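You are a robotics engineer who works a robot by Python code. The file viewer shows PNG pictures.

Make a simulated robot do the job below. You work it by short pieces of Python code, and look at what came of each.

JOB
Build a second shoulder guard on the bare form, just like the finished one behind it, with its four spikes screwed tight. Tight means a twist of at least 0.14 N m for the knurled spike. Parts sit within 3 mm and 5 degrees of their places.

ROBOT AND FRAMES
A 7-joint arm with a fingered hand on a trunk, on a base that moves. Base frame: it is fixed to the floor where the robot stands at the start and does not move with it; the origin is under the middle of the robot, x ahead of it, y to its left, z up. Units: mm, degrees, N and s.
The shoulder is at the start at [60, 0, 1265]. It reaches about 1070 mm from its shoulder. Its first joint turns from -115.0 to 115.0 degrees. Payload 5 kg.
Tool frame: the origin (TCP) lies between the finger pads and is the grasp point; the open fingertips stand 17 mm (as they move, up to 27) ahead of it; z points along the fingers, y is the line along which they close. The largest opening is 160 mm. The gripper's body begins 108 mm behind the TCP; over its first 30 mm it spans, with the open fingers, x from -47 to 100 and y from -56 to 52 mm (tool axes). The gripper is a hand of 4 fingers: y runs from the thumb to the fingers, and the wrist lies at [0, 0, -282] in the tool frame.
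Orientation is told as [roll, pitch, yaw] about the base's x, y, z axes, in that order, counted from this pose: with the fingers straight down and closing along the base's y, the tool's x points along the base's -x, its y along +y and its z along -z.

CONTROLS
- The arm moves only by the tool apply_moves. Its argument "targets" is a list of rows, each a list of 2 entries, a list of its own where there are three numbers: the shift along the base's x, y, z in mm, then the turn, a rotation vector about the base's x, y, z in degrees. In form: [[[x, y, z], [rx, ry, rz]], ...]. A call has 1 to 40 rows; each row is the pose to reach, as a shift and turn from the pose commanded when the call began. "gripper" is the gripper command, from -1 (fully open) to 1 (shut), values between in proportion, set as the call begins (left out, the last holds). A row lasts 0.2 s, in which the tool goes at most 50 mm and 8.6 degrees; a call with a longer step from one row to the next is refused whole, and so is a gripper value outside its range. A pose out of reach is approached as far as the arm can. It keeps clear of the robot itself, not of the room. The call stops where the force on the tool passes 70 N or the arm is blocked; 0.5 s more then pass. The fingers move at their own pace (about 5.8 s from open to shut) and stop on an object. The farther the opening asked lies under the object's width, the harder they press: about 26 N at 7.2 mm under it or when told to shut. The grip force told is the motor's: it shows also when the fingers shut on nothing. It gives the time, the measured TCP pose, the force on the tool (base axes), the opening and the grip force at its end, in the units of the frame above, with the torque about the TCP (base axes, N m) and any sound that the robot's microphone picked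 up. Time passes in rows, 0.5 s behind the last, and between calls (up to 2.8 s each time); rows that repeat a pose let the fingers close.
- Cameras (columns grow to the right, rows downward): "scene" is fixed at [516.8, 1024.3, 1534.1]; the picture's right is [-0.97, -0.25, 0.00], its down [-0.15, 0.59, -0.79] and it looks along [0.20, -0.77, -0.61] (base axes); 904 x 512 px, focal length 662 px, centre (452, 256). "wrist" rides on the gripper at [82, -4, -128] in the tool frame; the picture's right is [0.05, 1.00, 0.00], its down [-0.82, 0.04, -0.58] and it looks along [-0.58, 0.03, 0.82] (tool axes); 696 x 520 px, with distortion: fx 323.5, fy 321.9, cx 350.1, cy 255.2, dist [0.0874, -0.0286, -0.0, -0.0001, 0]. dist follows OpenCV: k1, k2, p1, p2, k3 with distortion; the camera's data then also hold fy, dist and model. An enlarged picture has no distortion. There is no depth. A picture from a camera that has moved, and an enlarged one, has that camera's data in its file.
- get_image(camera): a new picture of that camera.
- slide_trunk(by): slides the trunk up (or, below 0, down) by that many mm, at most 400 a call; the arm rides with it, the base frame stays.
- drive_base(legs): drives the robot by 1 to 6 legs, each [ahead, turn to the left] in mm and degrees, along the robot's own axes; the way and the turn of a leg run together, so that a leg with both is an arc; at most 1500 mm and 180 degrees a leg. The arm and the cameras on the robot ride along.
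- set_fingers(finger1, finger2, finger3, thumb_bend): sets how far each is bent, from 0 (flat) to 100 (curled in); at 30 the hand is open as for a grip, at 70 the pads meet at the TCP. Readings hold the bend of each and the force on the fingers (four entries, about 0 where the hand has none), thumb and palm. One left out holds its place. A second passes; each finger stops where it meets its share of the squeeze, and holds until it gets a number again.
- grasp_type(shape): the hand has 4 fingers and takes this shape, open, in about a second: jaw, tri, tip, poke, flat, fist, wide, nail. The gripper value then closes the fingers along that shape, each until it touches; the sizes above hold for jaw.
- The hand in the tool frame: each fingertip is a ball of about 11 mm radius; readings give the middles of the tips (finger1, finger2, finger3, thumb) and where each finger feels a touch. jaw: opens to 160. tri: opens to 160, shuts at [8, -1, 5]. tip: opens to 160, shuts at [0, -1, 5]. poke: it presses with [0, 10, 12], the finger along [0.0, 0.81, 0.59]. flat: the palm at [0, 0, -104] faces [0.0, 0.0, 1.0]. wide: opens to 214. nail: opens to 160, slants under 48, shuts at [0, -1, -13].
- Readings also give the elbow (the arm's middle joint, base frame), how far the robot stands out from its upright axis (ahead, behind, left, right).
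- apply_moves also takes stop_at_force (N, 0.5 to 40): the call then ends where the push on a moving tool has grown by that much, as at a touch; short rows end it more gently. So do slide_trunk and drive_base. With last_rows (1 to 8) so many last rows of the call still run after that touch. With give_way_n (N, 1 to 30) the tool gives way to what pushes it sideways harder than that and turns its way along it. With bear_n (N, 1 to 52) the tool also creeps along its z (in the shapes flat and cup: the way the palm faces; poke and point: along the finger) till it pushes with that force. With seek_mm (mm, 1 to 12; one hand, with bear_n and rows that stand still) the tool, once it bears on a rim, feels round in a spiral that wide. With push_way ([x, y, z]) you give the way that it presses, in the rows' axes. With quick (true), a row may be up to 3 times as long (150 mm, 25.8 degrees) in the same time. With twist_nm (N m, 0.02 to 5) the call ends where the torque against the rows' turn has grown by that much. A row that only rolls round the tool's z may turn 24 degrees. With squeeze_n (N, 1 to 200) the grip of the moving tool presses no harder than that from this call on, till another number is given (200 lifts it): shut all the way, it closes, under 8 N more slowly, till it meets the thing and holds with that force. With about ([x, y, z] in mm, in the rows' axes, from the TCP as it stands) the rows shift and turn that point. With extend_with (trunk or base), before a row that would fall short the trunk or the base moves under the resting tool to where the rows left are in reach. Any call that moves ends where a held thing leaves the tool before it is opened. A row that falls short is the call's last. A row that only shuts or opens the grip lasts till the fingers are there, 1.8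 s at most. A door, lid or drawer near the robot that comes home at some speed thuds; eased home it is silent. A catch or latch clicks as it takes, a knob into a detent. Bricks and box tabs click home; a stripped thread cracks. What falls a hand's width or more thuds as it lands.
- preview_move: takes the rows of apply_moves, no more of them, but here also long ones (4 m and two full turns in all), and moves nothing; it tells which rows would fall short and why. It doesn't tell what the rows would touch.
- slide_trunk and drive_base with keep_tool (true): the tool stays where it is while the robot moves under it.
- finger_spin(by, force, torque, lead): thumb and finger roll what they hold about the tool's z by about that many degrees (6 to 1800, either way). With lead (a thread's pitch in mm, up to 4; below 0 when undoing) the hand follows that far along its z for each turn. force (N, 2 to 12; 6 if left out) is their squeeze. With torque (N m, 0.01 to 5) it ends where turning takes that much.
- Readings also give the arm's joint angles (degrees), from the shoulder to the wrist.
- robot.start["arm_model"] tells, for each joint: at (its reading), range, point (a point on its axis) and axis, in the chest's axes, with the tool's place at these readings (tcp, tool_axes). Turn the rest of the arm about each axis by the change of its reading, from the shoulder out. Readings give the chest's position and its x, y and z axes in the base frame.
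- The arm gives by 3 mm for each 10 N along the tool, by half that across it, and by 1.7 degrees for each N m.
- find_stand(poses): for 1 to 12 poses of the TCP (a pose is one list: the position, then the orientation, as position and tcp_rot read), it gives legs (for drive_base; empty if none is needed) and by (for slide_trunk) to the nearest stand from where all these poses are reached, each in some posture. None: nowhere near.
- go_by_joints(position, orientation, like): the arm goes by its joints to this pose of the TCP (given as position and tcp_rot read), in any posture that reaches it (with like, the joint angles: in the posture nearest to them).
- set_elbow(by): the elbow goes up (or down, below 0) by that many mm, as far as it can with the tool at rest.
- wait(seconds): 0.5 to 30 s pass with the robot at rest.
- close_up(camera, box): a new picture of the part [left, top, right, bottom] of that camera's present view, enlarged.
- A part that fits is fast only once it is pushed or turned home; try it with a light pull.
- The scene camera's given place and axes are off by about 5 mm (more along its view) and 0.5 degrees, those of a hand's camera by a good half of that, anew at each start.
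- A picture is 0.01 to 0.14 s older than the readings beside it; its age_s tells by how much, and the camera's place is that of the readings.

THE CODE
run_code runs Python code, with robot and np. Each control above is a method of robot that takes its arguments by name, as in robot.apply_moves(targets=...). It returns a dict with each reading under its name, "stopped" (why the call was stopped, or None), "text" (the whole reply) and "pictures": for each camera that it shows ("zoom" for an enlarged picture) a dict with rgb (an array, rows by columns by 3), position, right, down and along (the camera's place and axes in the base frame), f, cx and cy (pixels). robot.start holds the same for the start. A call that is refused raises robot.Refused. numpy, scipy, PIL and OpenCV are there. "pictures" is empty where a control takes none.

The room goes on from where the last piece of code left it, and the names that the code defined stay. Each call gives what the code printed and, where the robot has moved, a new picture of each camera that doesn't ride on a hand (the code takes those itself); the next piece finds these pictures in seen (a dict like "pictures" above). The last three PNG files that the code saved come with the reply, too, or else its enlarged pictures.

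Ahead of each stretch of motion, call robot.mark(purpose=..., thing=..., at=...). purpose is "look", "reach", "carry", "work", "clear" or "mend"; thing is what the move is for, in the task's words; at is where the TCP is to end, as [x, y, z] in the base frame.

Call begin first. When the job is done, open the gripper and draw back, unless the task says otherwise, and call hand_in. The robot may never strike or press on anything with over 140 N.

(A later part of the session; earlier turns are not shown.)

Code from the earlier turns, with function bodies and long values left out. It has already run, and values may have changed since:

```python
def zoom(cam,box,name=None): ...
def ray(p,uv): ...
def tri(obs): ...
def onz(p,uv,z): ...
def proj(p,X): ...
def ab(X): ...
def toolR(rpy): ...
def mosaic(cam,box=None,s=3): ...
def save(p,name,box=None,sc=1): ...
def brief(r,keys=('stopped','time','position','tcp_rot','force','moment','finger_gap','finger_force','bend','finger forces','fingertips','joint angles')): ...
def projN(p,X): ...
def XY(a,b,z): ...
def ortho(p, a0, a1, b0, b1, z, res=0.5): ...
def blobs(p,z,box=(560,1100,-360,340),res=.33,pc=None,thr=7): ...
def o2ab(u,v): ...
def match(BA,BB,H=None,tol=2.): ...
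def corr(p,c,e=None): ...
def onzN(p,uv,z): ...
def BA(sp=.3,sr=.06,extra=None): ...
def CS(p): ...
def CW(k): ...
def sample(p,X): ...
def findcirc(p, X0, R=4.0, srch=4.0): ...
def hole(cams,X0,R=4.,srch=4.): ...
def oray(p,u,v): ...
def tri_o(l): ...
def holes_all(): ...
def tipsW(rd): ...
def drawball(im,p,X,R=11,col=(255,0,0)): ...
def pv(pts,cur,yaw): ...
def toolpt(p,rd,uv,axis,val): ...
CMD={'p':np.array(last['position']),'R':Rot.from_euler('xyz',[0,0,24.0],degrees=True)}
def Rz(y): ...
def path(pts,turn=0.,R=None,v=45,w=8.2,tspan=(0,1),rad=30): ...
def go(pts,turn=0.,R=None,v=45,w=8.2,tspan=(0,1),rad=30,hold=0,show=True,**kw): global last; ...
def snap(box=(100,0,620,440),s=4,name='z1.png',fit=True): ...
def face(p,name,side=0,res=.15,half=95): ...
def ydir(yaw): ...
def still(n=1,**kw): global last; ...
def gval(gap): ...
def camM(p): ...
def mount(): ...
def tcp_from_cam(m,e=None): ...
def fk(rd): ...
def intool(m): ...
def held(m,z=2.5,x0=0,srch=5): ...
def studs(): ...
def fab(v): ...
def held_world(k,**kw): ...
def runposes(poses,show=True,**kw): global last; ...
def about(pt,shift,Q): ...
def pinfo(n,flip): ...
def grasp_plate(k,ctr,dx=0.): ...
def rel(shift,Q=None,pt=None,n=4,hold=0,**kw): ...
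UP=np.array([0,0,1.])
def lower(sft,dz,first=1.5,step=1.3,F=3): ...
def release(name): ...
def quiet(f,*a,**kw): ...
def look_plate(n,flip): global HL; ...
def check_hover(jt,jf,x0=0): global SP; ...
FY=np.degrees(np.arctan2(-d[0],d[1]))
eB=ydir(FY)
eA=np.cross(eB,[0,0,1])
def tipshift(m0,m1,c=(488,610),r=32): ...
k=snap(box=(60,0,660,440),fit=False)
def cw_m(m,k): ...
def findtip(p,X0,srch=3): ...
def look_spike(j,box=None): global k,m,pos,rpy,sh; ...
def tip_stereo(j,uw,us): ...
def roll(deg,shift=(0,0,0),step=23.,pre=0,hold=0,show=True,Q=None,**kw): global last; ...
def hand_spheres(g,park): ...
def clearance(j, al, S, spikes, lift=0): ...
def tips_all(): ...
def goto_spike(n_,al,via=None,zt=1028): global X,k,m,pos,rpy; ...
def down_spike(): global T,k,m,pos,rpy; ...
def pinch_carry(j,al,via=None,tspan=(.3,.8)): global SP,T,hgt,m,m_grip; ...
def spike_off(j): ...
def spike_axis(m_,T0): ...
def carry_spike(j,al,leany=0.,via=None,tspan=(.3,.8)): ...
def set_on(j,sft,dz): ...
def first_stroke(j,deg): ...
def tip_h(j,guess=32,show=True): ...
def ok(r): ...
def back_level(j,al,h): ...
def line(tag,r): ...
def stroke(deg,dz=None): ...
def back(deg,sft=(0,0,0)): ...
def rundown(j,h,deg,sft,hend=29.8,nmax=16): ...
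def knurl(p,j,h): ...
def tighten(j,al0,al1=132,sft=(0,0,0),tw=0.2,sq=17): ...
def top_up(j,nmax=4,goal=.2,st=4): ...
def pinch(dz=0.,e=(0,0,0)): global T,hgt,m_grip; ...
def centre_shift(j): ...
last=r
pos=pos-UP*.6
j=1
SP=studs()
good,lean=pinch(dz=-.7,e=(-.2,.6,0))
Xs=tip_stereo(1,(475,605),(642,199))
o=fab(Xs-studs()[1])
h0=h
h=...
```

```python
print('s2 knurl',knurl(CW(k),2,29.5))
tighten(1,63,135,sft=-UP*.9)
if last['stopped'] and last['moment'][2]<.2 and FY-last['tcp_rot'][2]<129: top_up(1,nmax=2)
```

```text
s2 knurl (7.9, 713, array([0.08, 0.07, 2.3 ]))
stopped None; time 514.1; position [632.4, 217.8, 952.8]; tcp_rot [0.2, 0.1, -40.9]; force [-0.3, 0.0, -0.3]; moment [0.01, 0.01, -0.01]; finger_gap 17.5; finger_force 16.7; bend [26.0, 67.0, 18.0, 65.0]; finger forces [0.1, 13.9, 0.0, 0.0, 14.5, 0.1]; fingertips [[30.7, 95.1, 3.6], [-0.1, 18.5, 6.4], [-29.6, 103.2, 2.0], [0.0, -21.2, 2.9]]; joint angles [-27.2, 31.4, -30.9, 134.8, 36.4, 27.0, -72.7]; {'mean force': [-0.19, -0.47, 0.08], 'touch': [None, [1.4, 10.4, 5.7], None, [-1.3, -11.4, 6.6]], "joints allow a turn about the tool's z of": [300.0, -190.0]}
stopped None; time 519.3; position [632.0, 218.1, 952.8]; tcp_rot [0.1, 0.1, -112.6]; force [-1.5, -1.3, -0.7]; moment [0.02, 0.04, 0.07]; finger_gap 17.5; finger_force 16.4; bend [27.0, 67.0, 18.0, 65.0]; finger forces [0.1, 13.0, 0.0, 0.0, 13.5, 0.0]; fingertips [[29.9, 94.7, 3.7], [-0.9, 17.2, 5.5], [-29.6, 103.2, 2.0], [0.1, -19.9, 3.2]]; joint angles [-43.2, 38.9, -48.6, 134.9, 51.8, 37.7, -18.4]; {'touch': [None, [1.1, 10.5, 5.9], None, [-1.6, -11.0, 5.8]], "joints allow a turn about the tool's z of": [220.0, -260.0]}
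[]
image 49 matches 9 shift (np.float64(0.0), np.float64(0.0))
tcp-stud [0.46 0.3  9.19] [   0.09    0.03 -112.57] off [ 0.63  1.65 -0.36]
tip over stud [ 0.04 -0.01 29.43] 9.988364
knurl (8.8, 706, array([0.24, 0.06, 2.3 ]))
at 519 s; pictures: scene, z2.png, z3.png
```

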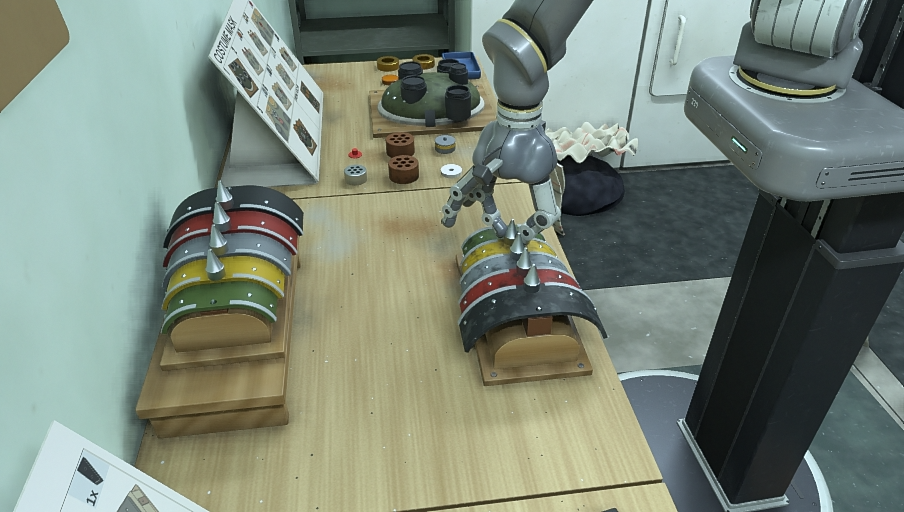

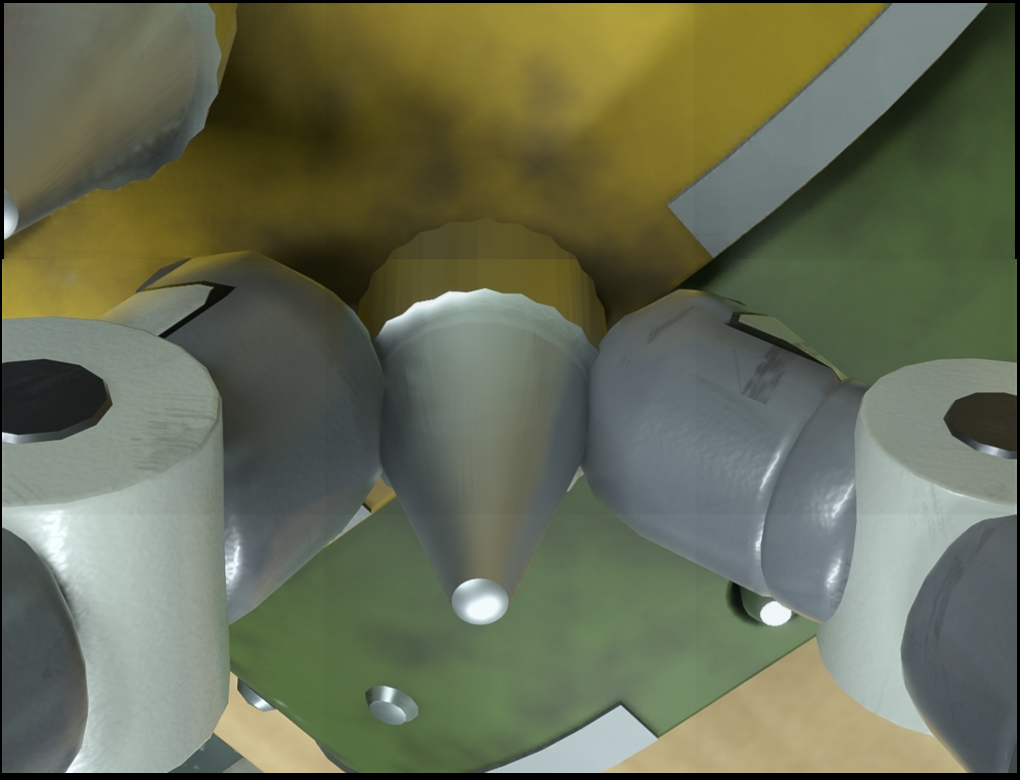

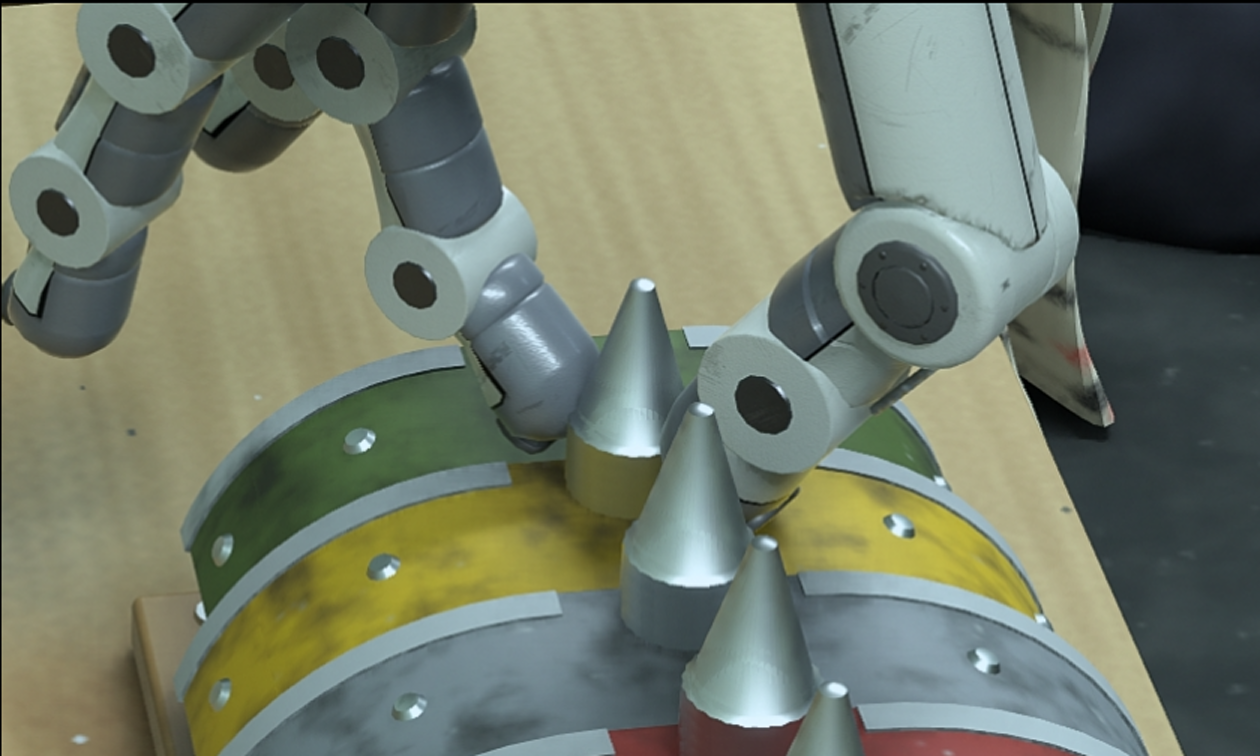

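```python
tighten(1,85,121,sft=UP*.2)
if last['moment'][2]<.2 and FY-last['tcp_rot'][2]<124: top_up(1,nmax=3)
```

```text
stopped None; time 523.3; position [631.1, 217.7, 952.1]; tcp_rot [0.0, -0.1, -63.0]; force [1.0, -0.2, -0.1]; moment [-0.05, 0.0, -0.05]; finger_gap 17.9; finger_force 17.0; bend [21.0, 67.0, 19.0, 65.0]; finger forces [0.0, 14.2, 0.0, 0.0, 13.1, 0.0]; fingertips [[29.9, 102.3, 2.1], [0.4, 17.0, 6.6], [-30.1, 104.3, 0.1], [-0.2, -21.3, 2.8]]; joint angles [-32.6, 33.1, -36.6, 134.8, 41.5, 29.6, -55.9]; {'mean force': [0.19, 0.13, 0.22], 'touch': [None, [0.1, 10.5, 6.1], None, [-1.5, -11.3, 5.1]], "joints allow a turn about the tool's z of": [270.0, -210.0]}
stopped None; time 526.7; position [631.1, 217.8, 952.6]; tcp_rot [0.1, 0.0, -98.6]; force [-0.5, -0.5, 1.5]; moment [-0.01, 0.0, 0.12]; finger_gap 16.9; finger_force 16.2; bend [27.0, 67.0, 27.0, 65.0]; finger forces [0.0, 13.8, 0.1, 0.1, 14.2, 0.0]; fingertips [[29.5, 94.8, 3.9], [0.4, 17.0, 6.6], [-29.6, 95.8, 5.3], [-0.9, -20.2, 3.2]]; joint angles [-40.7, 37.0, -45.6, 134.9, 49.1, 35.2, -29.2]; {'touch': [None, [-0.5, 9.3, 7.1], None, [-0.7, -10.5, 6.8]], "joints allow a turn about the tool's z of": [240.0, -250.0]}
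[]
image 50 matches 8 shift (np.float64(-1.0), np.float64(1.0))
tcp-stud [0.71 0.35 9.77] [  0.13  -0.04 -98.5 ] off [0.87 1.8  0.14]
tip over stud [-0.01  0.   29.39] 9.726432
knurl (0.7, 509, array([0.07, 0.03, 2.3 ]))
twist 527.4 None [632.8, 216.7, 954.7] [0.1, 0.0, -102.6] F [0.0, -0.4, 2.1] Mz 0.15 gap 17.3 [0.0, 14.0, 0.0, 0.0, 14.3, 0.0] 
  touch [None, [-0.2, 8.7, 7.4], None, [0.0, -10.6, 7.0]]
twist 528.0 None [632.8, 216.7, 954.8] [-0.1, 0.0, -106.7] F [-1.1, 1.2, 2.7] Mz 0.21 gap 17.3 [0.0, 14.4, 0.1, 0.0, 15.1, 0.0] 
  touch [None, [0.6, 8.6, 6.1], None, [1.2, -11.2, 7.5]]
image 51 matches 11 shift (np.float64(0.0), np.float64(0.0))
tcp-stud [ 0.73  0.39 10.14] [  -0.09   -0.06 -106.6 ] off [0.88 1.86 0.47]
knurl (10.8, 622, array([ 0.05, -0.02,  2.3 ]))
at 528 s; pictures: scene, z2.png, z3.png
```

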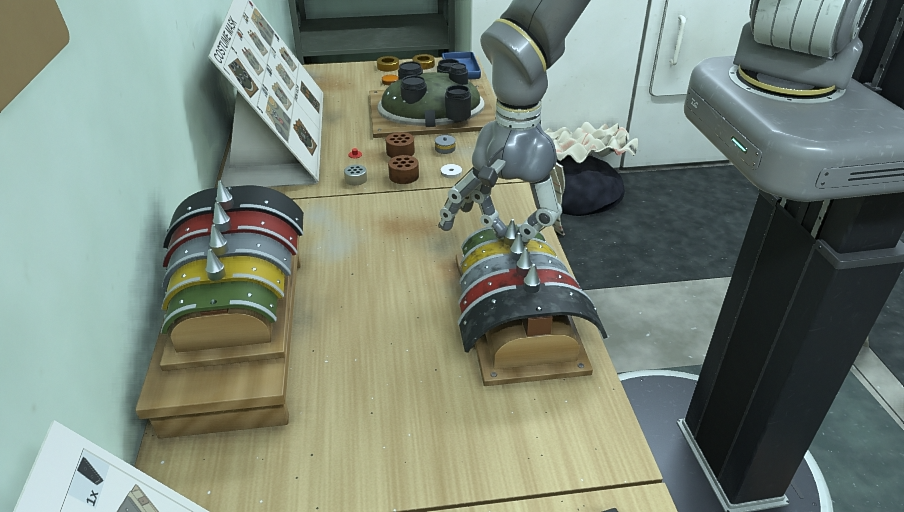

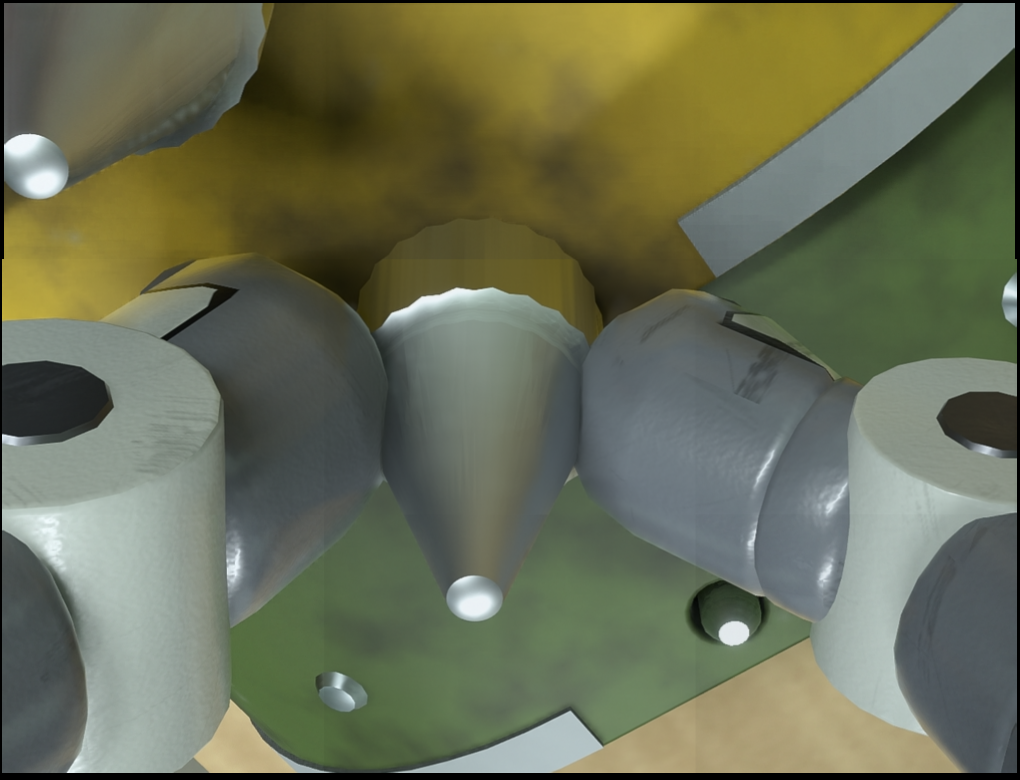

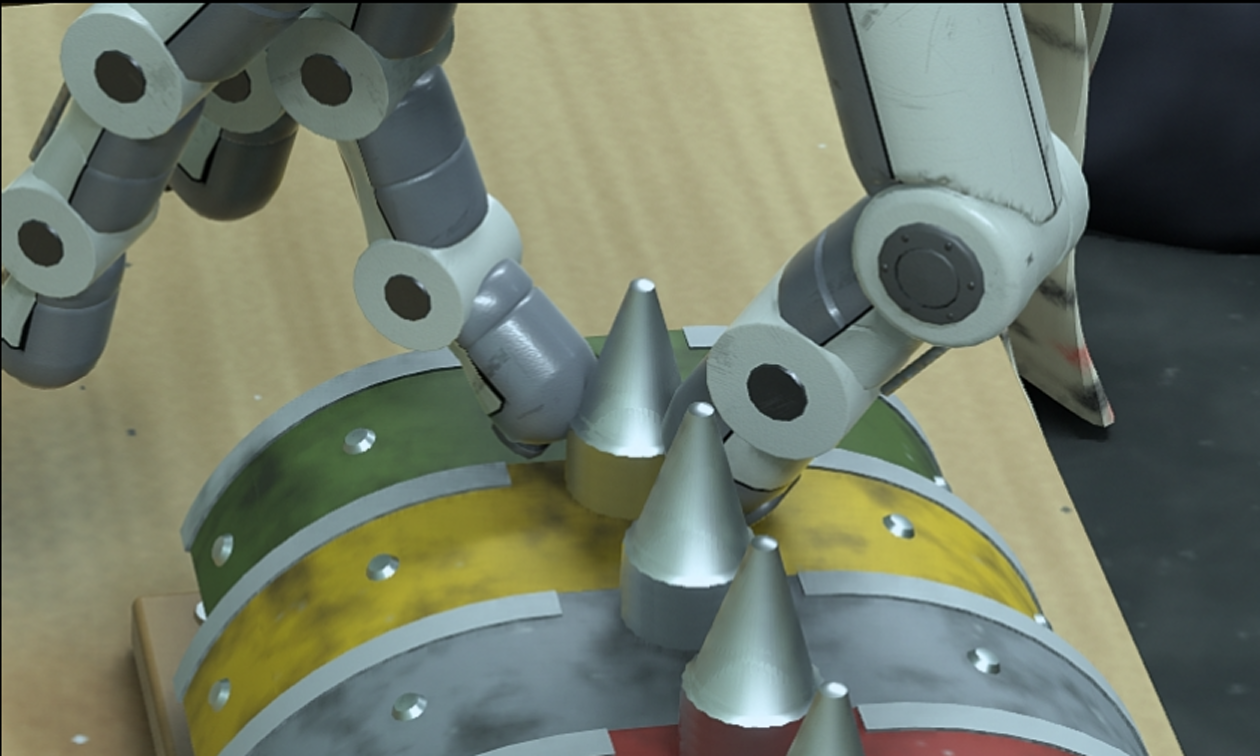

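```python
r=robot.wait(seconds=1.0)
print(r['text'])
```

```text
time: 529.0
position: [632.8, 216.5, 954.8]
tcp_rot: [-0.1, 0.0, -106.7]
force: [-0.6, 1.5, 2.3]
mean force: [0.24, 1.21, 2.51]
moment: [0.06, 0.02, 0.13]
finger_gap: 17.3
finger_force: 17.0
shape: tip
bend: [27.0, 67.0, 27.0, 65.0]
finger forces: [0.0, 14.1, 0.0, 0.0, 15.1, 0.0]
fingertips: [[29.5, 94.8, 3.9], [0.4, 17.0, 6.6], [-29.6, 95.8, 5.3], [-0.9, -20.2, 3.2]]
touch: [-, [0.0, 9.1, 7.3], -, [1.4, -10.4, 6.9]]
joint angles: [-42.0, 38.0, -47.4, 134.7, 50.0, 36.9, -22.6]
elbow: [422.6, 298.0, 1554.7]
trunk travel left (down, up): [-875.0, 115.0]
robot x, y, heading: [235.2, 49.8, 24.0]
stands out: [540.0, 302.0, 345.0, 345.0]
chest position: [233.7, 49.2, 1271.0]
chest axes: [[0.9139, 0.406, 0.0], [-0.406, 0.9139, -0.0002], [-0.0001, 0.0002, 1.0]]
at 529 s; pictures: scene
```

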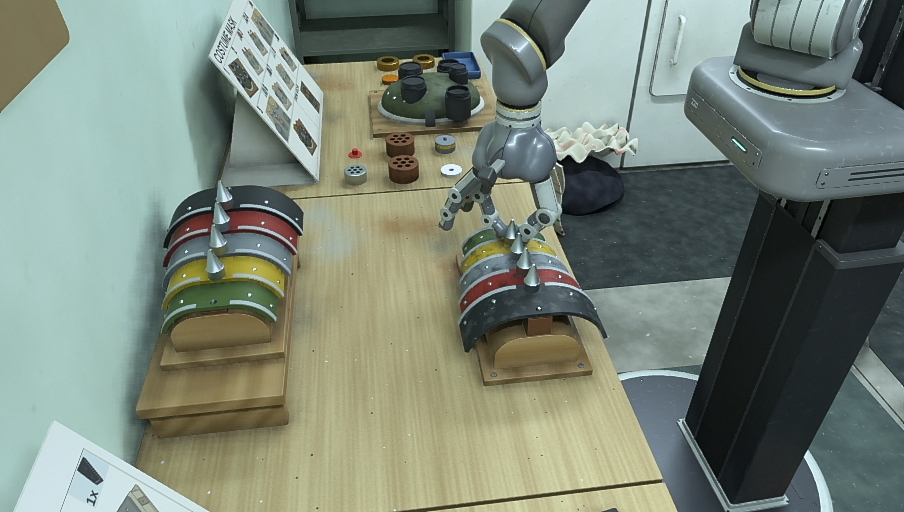

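```python
robot.mark(purpose='work',thing='the spike on the yellow plate',at=[632.8,216.7,954.8])
top_up(1,nmax=1)
print(last['text'])
```

```text
twist 529.7 None [632.8, 216.6, 954.9] [-0.1, 0.0, -110.5] F [0.1, 0.4, 2.0] Mz 0.17 gap 17.3 [0.0, 14.5, 0.0, 0.1, 15.0, 0.0] 
  touch [None, [-1.3, 9.1, 7.8], None, [0.7, -10.6, 7.6]]
image 52 matches 9 shift (np.float64(0.0), np.float64(0.0))
tcp-stud [0.77 0.21 9.97] [  -0.18   -0.09 -110.42] off [0.99 1.69 0.36]
knurl (6.4, 680, array([-0.08,  0.2 ,  2.3 ]))
time: 529.7
position: [632.8, 216.6, 954.9]
tcp_rot: [-0.1, 0.0, -110.5]
force: [0.1, 0.4, 2.0]
moment: [0.03, 0.05, 0.17]
finger_gap: 17.3
finger_force: 16.6
shape: tip
bend: [27.0, 67.0, 27.0, 65.0]
finger forces: [0.0, 14.5, 0.0, 0.1, 15.0, 0.0]
fingertips: [[29.5, 94.8, 3.9], [0.4, 17.0, 6.6], [-29.6, 95.8, 5.3], [-0.9, -20.2, 3.2]]
touch: [-, [-1.3, 9.1, 7.8], -, [0.7, -10.6, 7.6]]
joint angles: [-42.7, 38.5, -48.2, 134.6, 50.5, 37.7, -19.6]
elbow: [419.0, 301.7, 1553.0]
joints allow a turn about the tool's z of: [230.0, -260.0]
trunk travel left (down, up): [-875.0, 115.0]
robot x, y, heading: [235.2, 49.8, 23.9]
stands out: [537.0, 302.0, 345.0, 345.0]
chest position: [233.7, 49.1, 1271.0]
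chest axes: [[0.9139, 0.4059, 0.0], [-0.4059, 0.9139, -0.0002], [-0.0001, 0.0002, 1.0]]
at 530 s; pictures: scene, z2.png, z3.png
```

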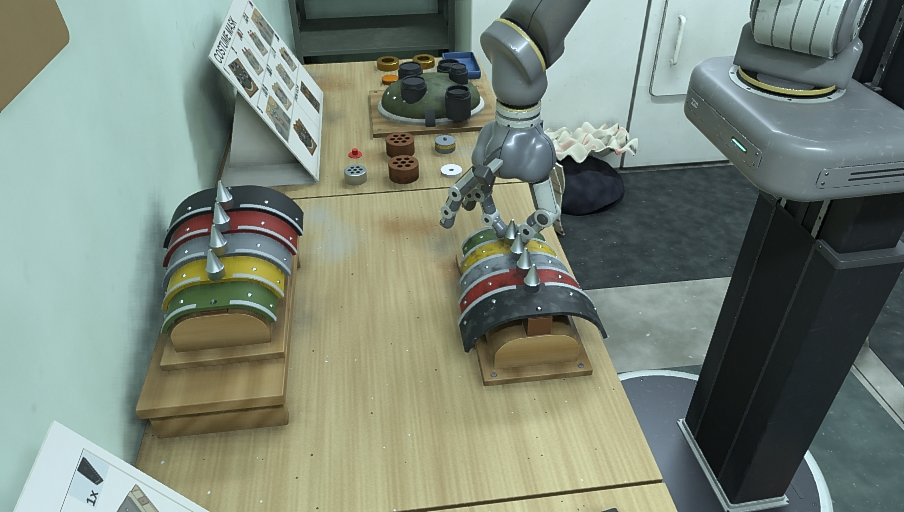

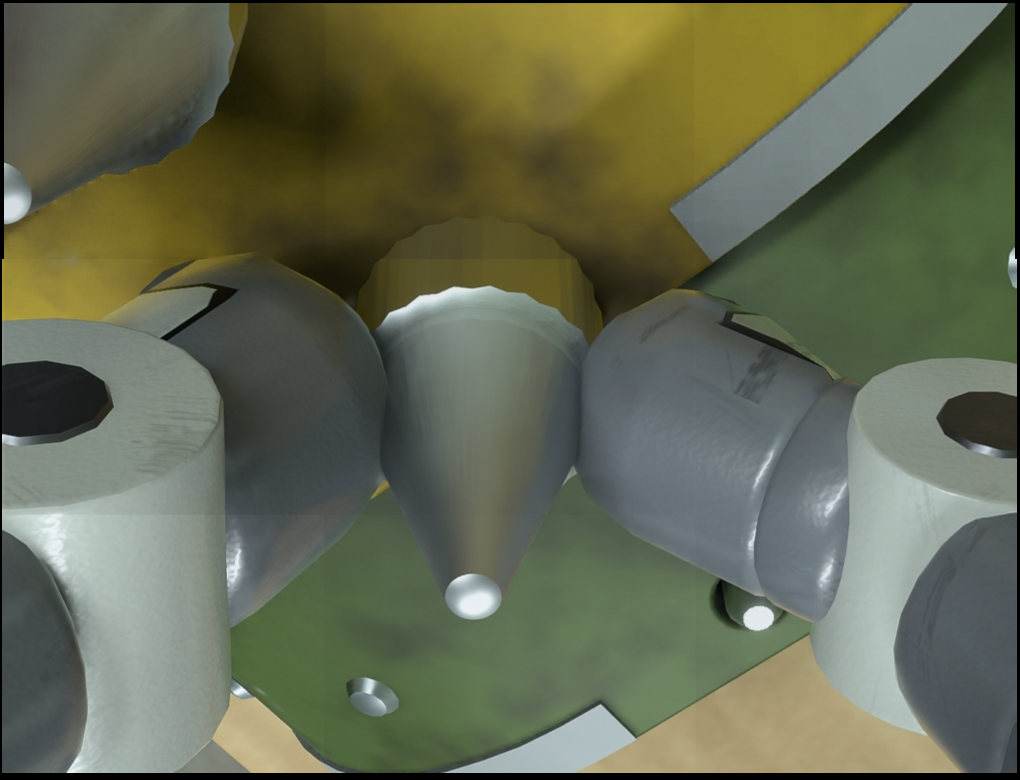

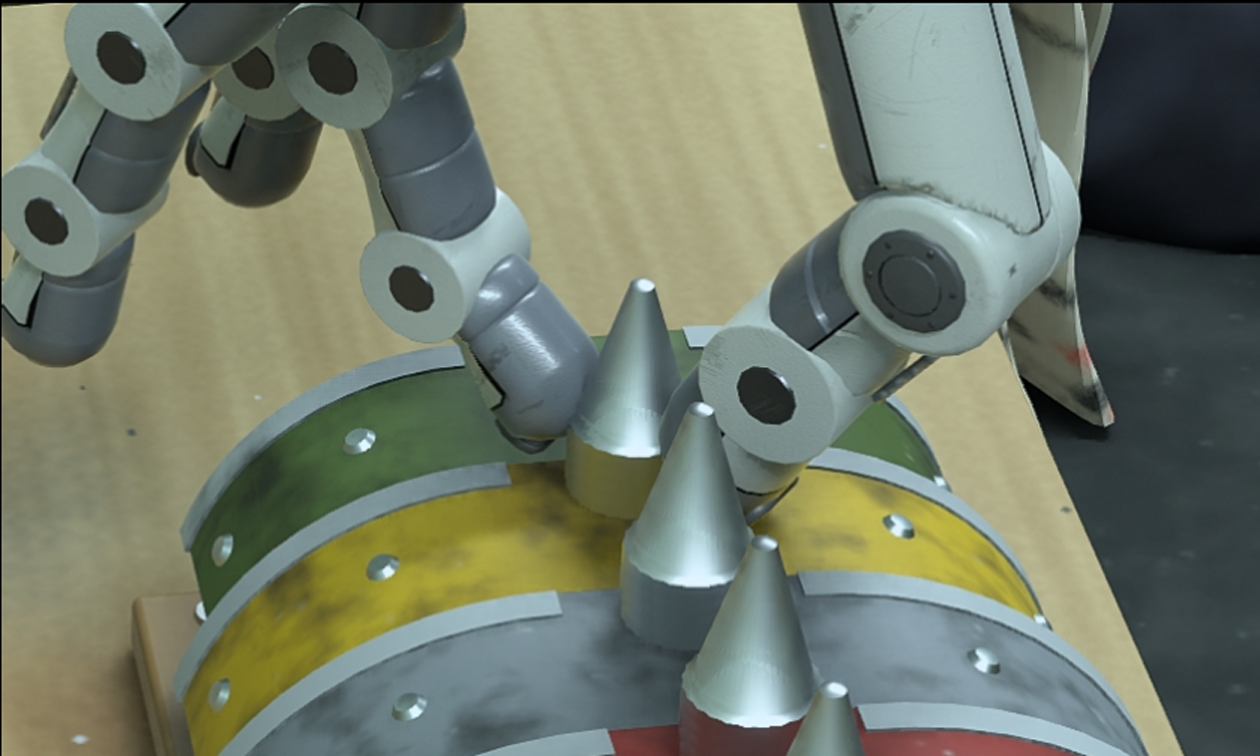

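```python
g=robot.get_image(camera='wrist');print(g.keys(), g.get('moment'))
for i in range(2):
    r=robot.wait(seconds=.5);print(r['moment'],r['force'],r['touch'])
```

```text
dict_keys(['stopped', 'text', 'taken', 'pictures']) None
[0.03, 0.05, 0.19] [0.0, 0.1, 2.5] [None, [-1.2, 9.3, 6.8], None, [1.1, -10.9, 6.9]]
[0.02, 0.06, 0.19] [-0.5, -0.5, 2.4] [None, [-0.9, 9.3, 7.1], None, [1.1, -11.4, 6.1]]
at 531 s; pictures: scene
```

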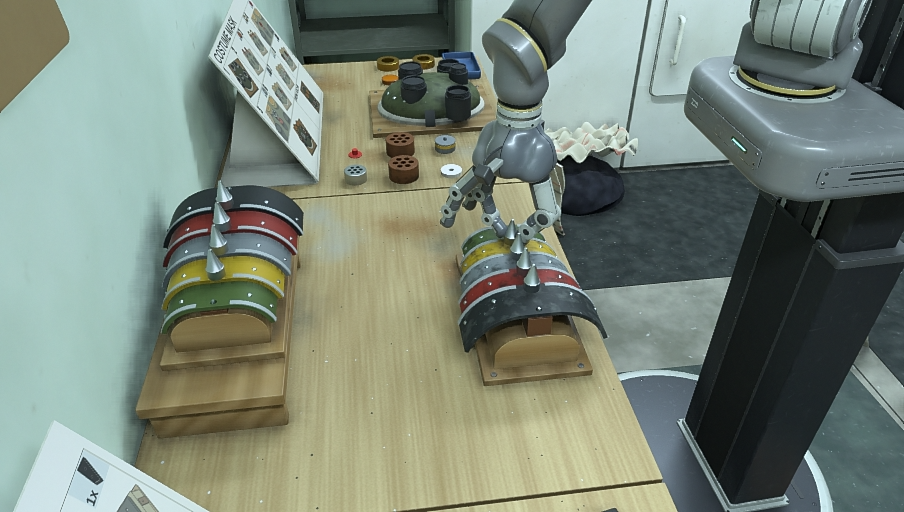

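```python
robot.mark(purpose='work',thing='the spike on the yellow plate',at=[632.8,216.7,954.8])
top_up(1,nmax=1,st=3)
print([l for l in last['text'].split('\n') if 'sound' in l or 'heard' in l])
```

```text
twist 531.3 None [632.8, 216.8, 955.0] [0.0, 0.2, -113.4] F [-0.7, -0.9, 3.6] Mz 0.23 gap 17.5 [0.1, 14.9, 0.1, 0.1, 14.8, 0.0] 
  touch [None, [-1.4, 9.6, 7.0], None, [1.0, -11.6, 6.2]]
image 53 matches 10 shift (np.float64(1.0), np.float64(2.0))
tcp-stud [ 0.62  0.14 10.3 ] [  -0.02    0.27 -113.36] off [0.84 1.55 0.8 ]
knurl (4.2, 666, array([-0.55, -0.16,  2.3 ]))
[]
at 531 s; pictures: scene, z2.png, z3.png
```

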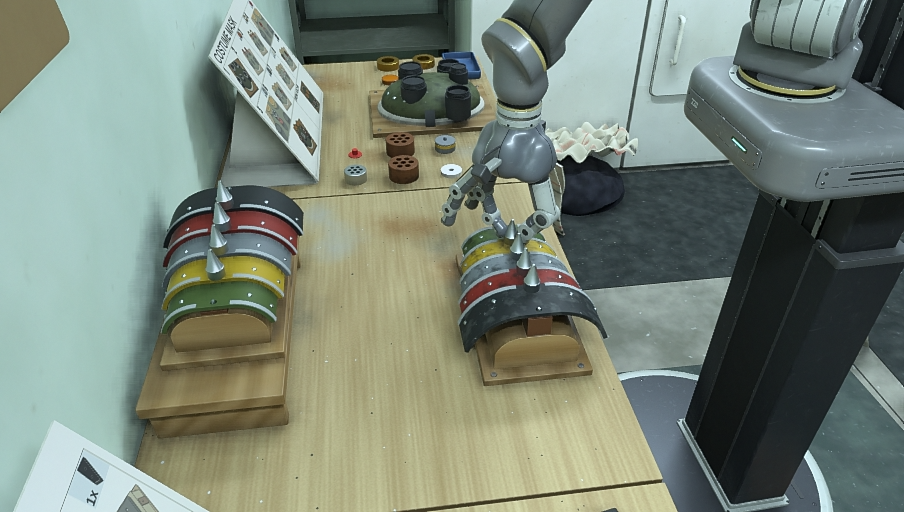

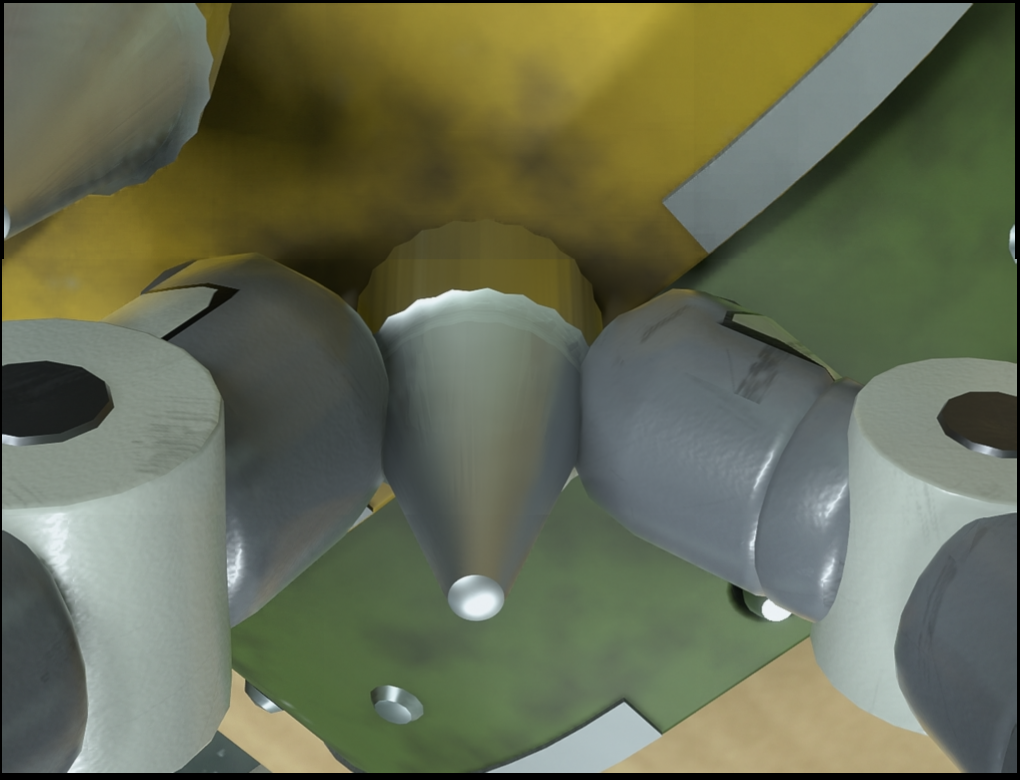

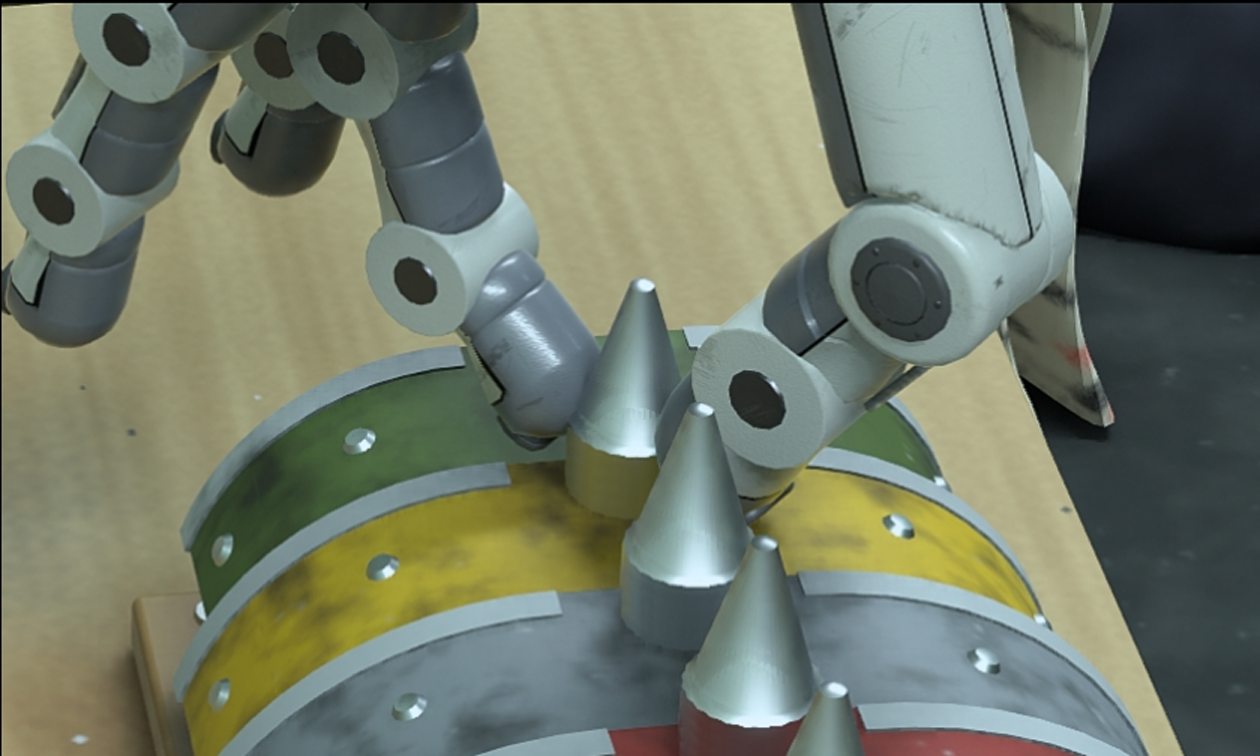

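```python
p=CMD['p'].copy();print(p,gval(28))
p1=p+UP*80; p2=p1+UP*50; p3=p+UP*170-eA*60
robot.mark(purpose='clear',thing='the finished shoulder guard',at=[float(v) for v in p3])
r=still(1,gripper=gval(28),squeeze_n=4)
print(r['finger_gap'],r['finger forces'],r['moment'])
if r['finger_gap']>22 and not r['stopped']:
    r=go([p1],v=27)
    if not r['stopped']:
        r=go([p2,p3],v=22,gripper=-1)
        print(r['text'])
```

```text
[631.78 215.87 953.51] 0.6216216216216215
stopped None; time 532.8; position [632.6, 216.4, 954.4]; tcp_rot [0.1, 0.3, -113.9]; force [0.6, -0.2, 0.9]; moment [-0.01, -0.01, 0.01]; finger_gap 32.0; finger_force 0.0; bend [2.0, 63.0, 5.0, 62.0]; finger forces [0.1, 0.0, 0.1, 0.1, 0.1, 0.0]; fingertips [[30.5, 123.4, -14.5], [-0.8, 25.2, 5.7], [-30.1, 119.6, -9.8], [-0.8, -28.1, 3.5]]; joint angles [-43.1, 38.7, -48.6, 134.9, 51.8, 37.6, -17.3]; {'mean force': [-0.06, -0.16, 0.86], "joints allow a turn about the tool's z of": [220.0, -260.0]}
32.0 [0.1, 0.0, 0.1, 0.1, 0.1, 0.0] [-0.01, -0.01, 0.01]
4 rows; aim [ 631.78  215.87 1033.51] [   0.      0.   -113.67]
stopped None; time 534.1; position [631.4, 216.7, 1034.5]; tcp_rot [0.1, 0.4, -113.9]; force [-0.4, 0.1, 0.3]; moment [0.01, 0.01, 0.01]; finger_gap 32.0; finger_force 0.0; bend [2.0, 63.0, 1.0, 62.0]; finger forces [0.1, 0.0, 0.1, 0.0, 0.0, 0.0]; fingertips [[30.2, 124.7, -14.6], [-0.8, 25.2, 5.7], [-29.9, 125.0, -14.6], [-0.8, -28.1, 3.5]]; joint angles [-56.2, 30.1, -64.5, 134.8, 32.6, 46.7, -6.3]; {"joints allow a turn about the tool's z of": [240.0, -250.0]}
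7 rows; aim [ 576.16  193.38 1123.51] [   0.      0.   -113.67]
stopped None; time 536.0; position [576.4, 193.6, 1124.0]; tcp_rot [0.1, 0.4, -114.0]; force [-0.6, 0.6, 0.2]; moment [-0.04, -0.01, 0.02]; finger_gap 159.5; finger_force 0.0; bend [2.0, 30.0, 1.0, 30.0]; finger forces [0.1, 0.1, 0.1, 0.0, 0.0, 0.1]; fingertips [[30.2, 124.7, -14.6], [-0.5, 89.8, 5.9], [-29.9, 125.0, -14.6], [-0.3, -93.1, 3.6]]; joint angles [-96.4, 22.5, -106.3, 140.6, 13.6, 58.0, 1.5]; {"joints allow a turn about the tool's z of": [270.0, -190.0]}
time: 536.0
position: [576.4, 193.6, 1124.0]
tcp_rot: [0.1, 0.4, -114.0]
force: [-0.6, 0.6, 0.2]
moment: [-0.04, -0.01, 0.02]
finger_gap: 159.5
finger_force: 0.0
shape: tip
bend: [2.0, 30.0, 1.0, 30.0]
finger forces: [0.1, 0.1, 0.1, 0.0, 0.0, 0.1]
fingertips: [[30.2, 124.7, -14.6], [-0.5, 89.8, 5.9], [-29.9, 125.0, -14.6], [-0.3, -93.1, 3.6]]
joint angles: [-96.4, 22.5, -106.3, 140.6, 13.6, 58.0, 1.5]
elbow: [249.9, 213.9, 1628.7]
joints allow a turn about the tool's z of: [270.0, -190.0]
trunk travel left (down, up): [-875.0, 115.0]
robot x, y, heading: [235.2, 49.8, 23.9]
stands out: [495.0, 302.0, 345.0, 345.0]
chest position: [234.0, 48.9, 1270.8]
chest axes: [[0.9139, 0.4059, -0.0002], [-0.4059, 0.9139, 0.0001], [0.0002, 0.0, 1.0]]
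at 536 s; pictures: scene
```

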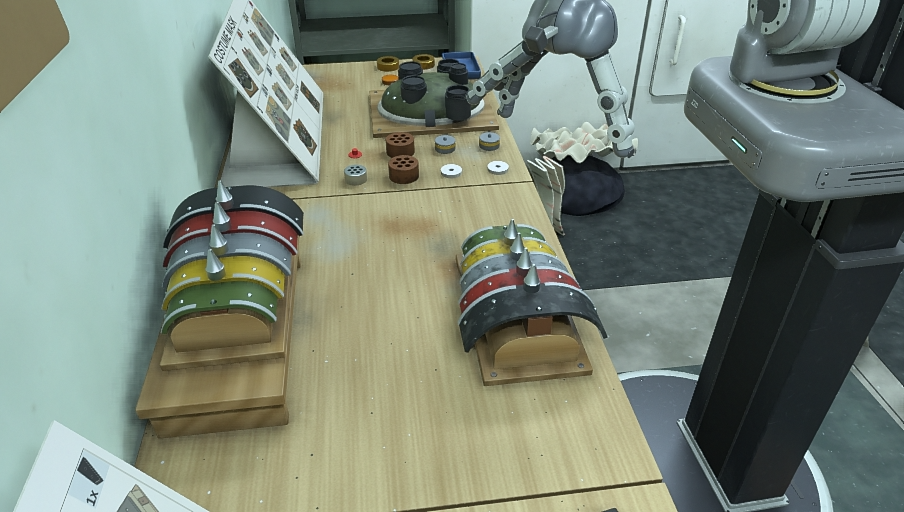

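```python
a=mosaic('scene',[440,200,630,390],s=6);save(a,'z1.png')
b=mosaic('scene',[140,170,330,360],s=6);save(b,'z2.png')
w=robot.get_image(camera='wrist')['pictures']['wrist'];save(w,'z3.png',sc=1.6)
```

```text
at 536 s; pictures: z1.png, z2.png, z3.png
```

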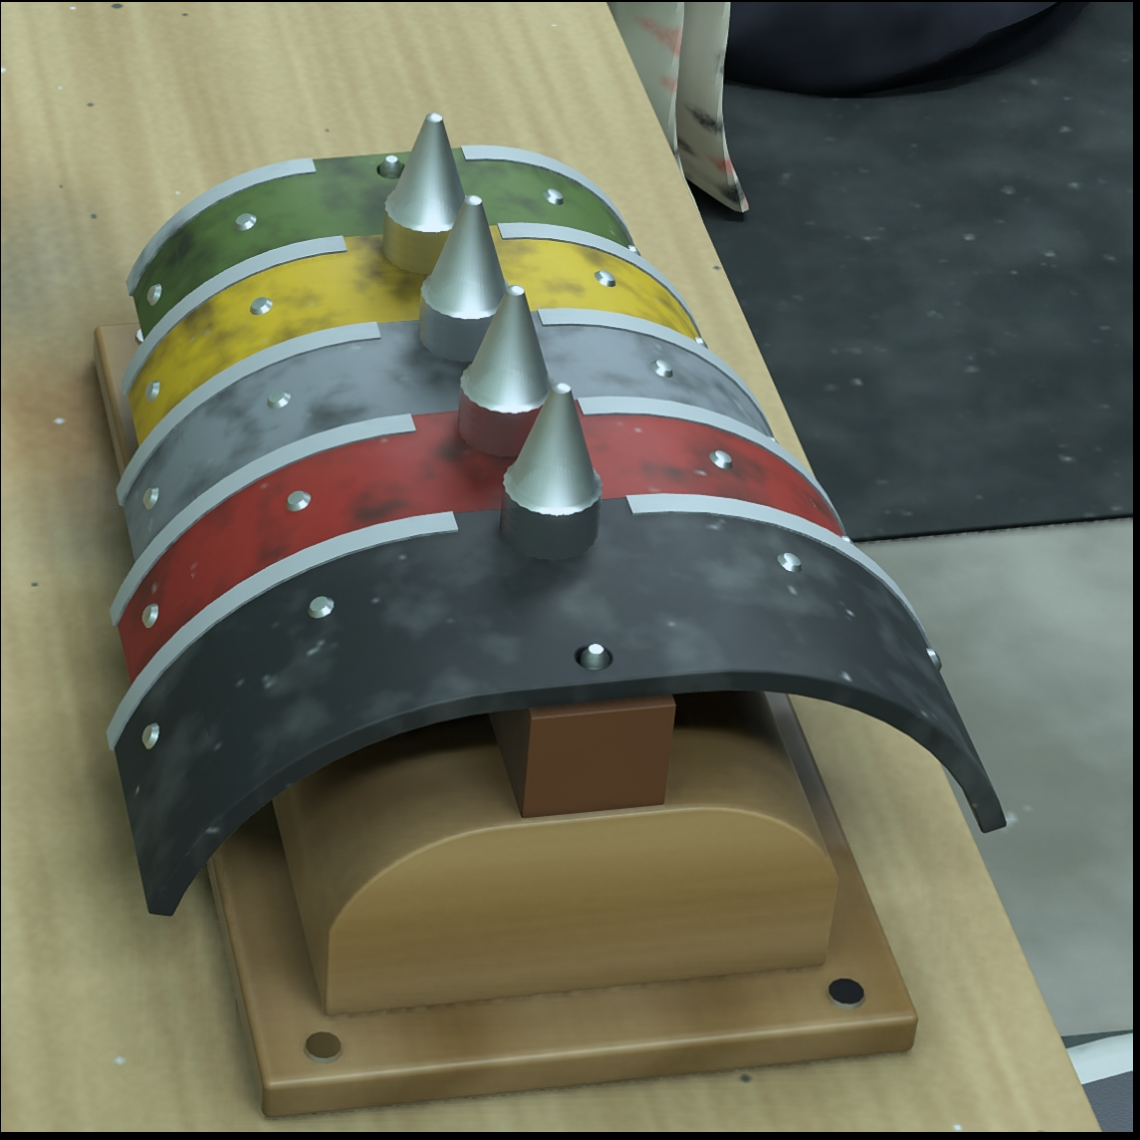

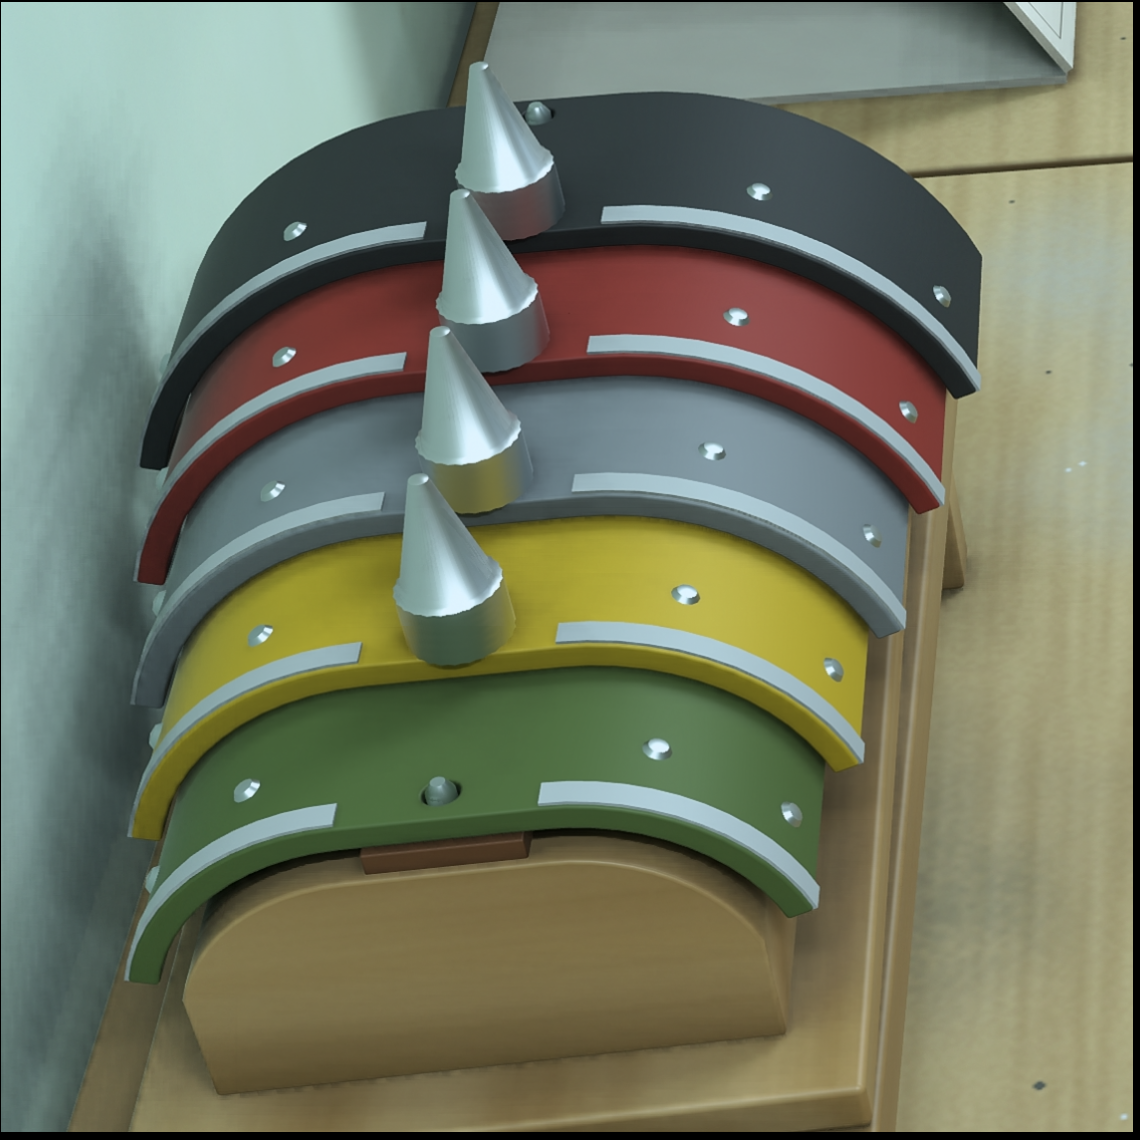

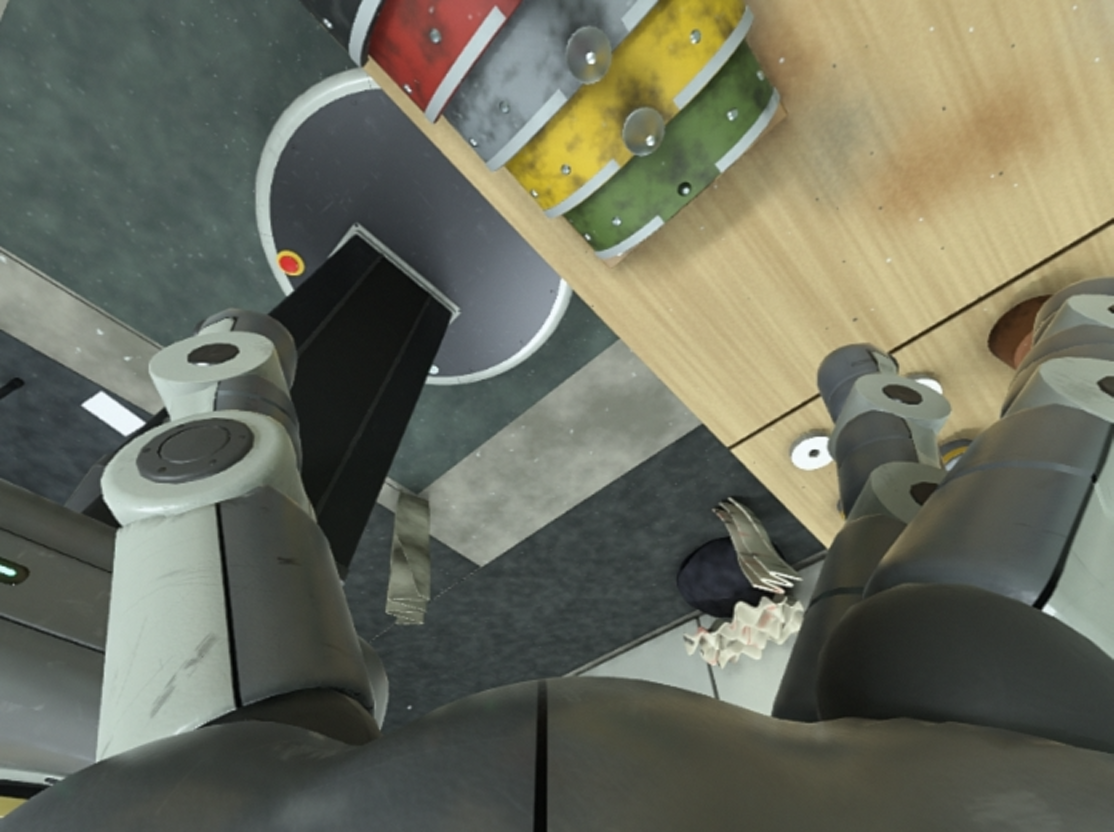

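```python
for j in (1,2,3,4): tip_h(j,29.5)
from PIL import Image
a=robot.start['pictures']['scene']['rgb'];b=robot.get_image(camera='scene')['pictures']['scene']['rgb']
Image.fromarray(np.vstack([a,b]).astype(np.uint8)).resize((1220,1382)).save('z1.png')
```

```text
tip over stud [ 0.04 -0.01 29.54] 9.515832
tip over stud [-0.04  0.01 29.75] 11.0301485
tip over stud [-0.03  0.01 29.69] 9.41759
tip over stud [-0.1   0.03 29.53] 8.880837
at 536 s; pictures: z1.png
```

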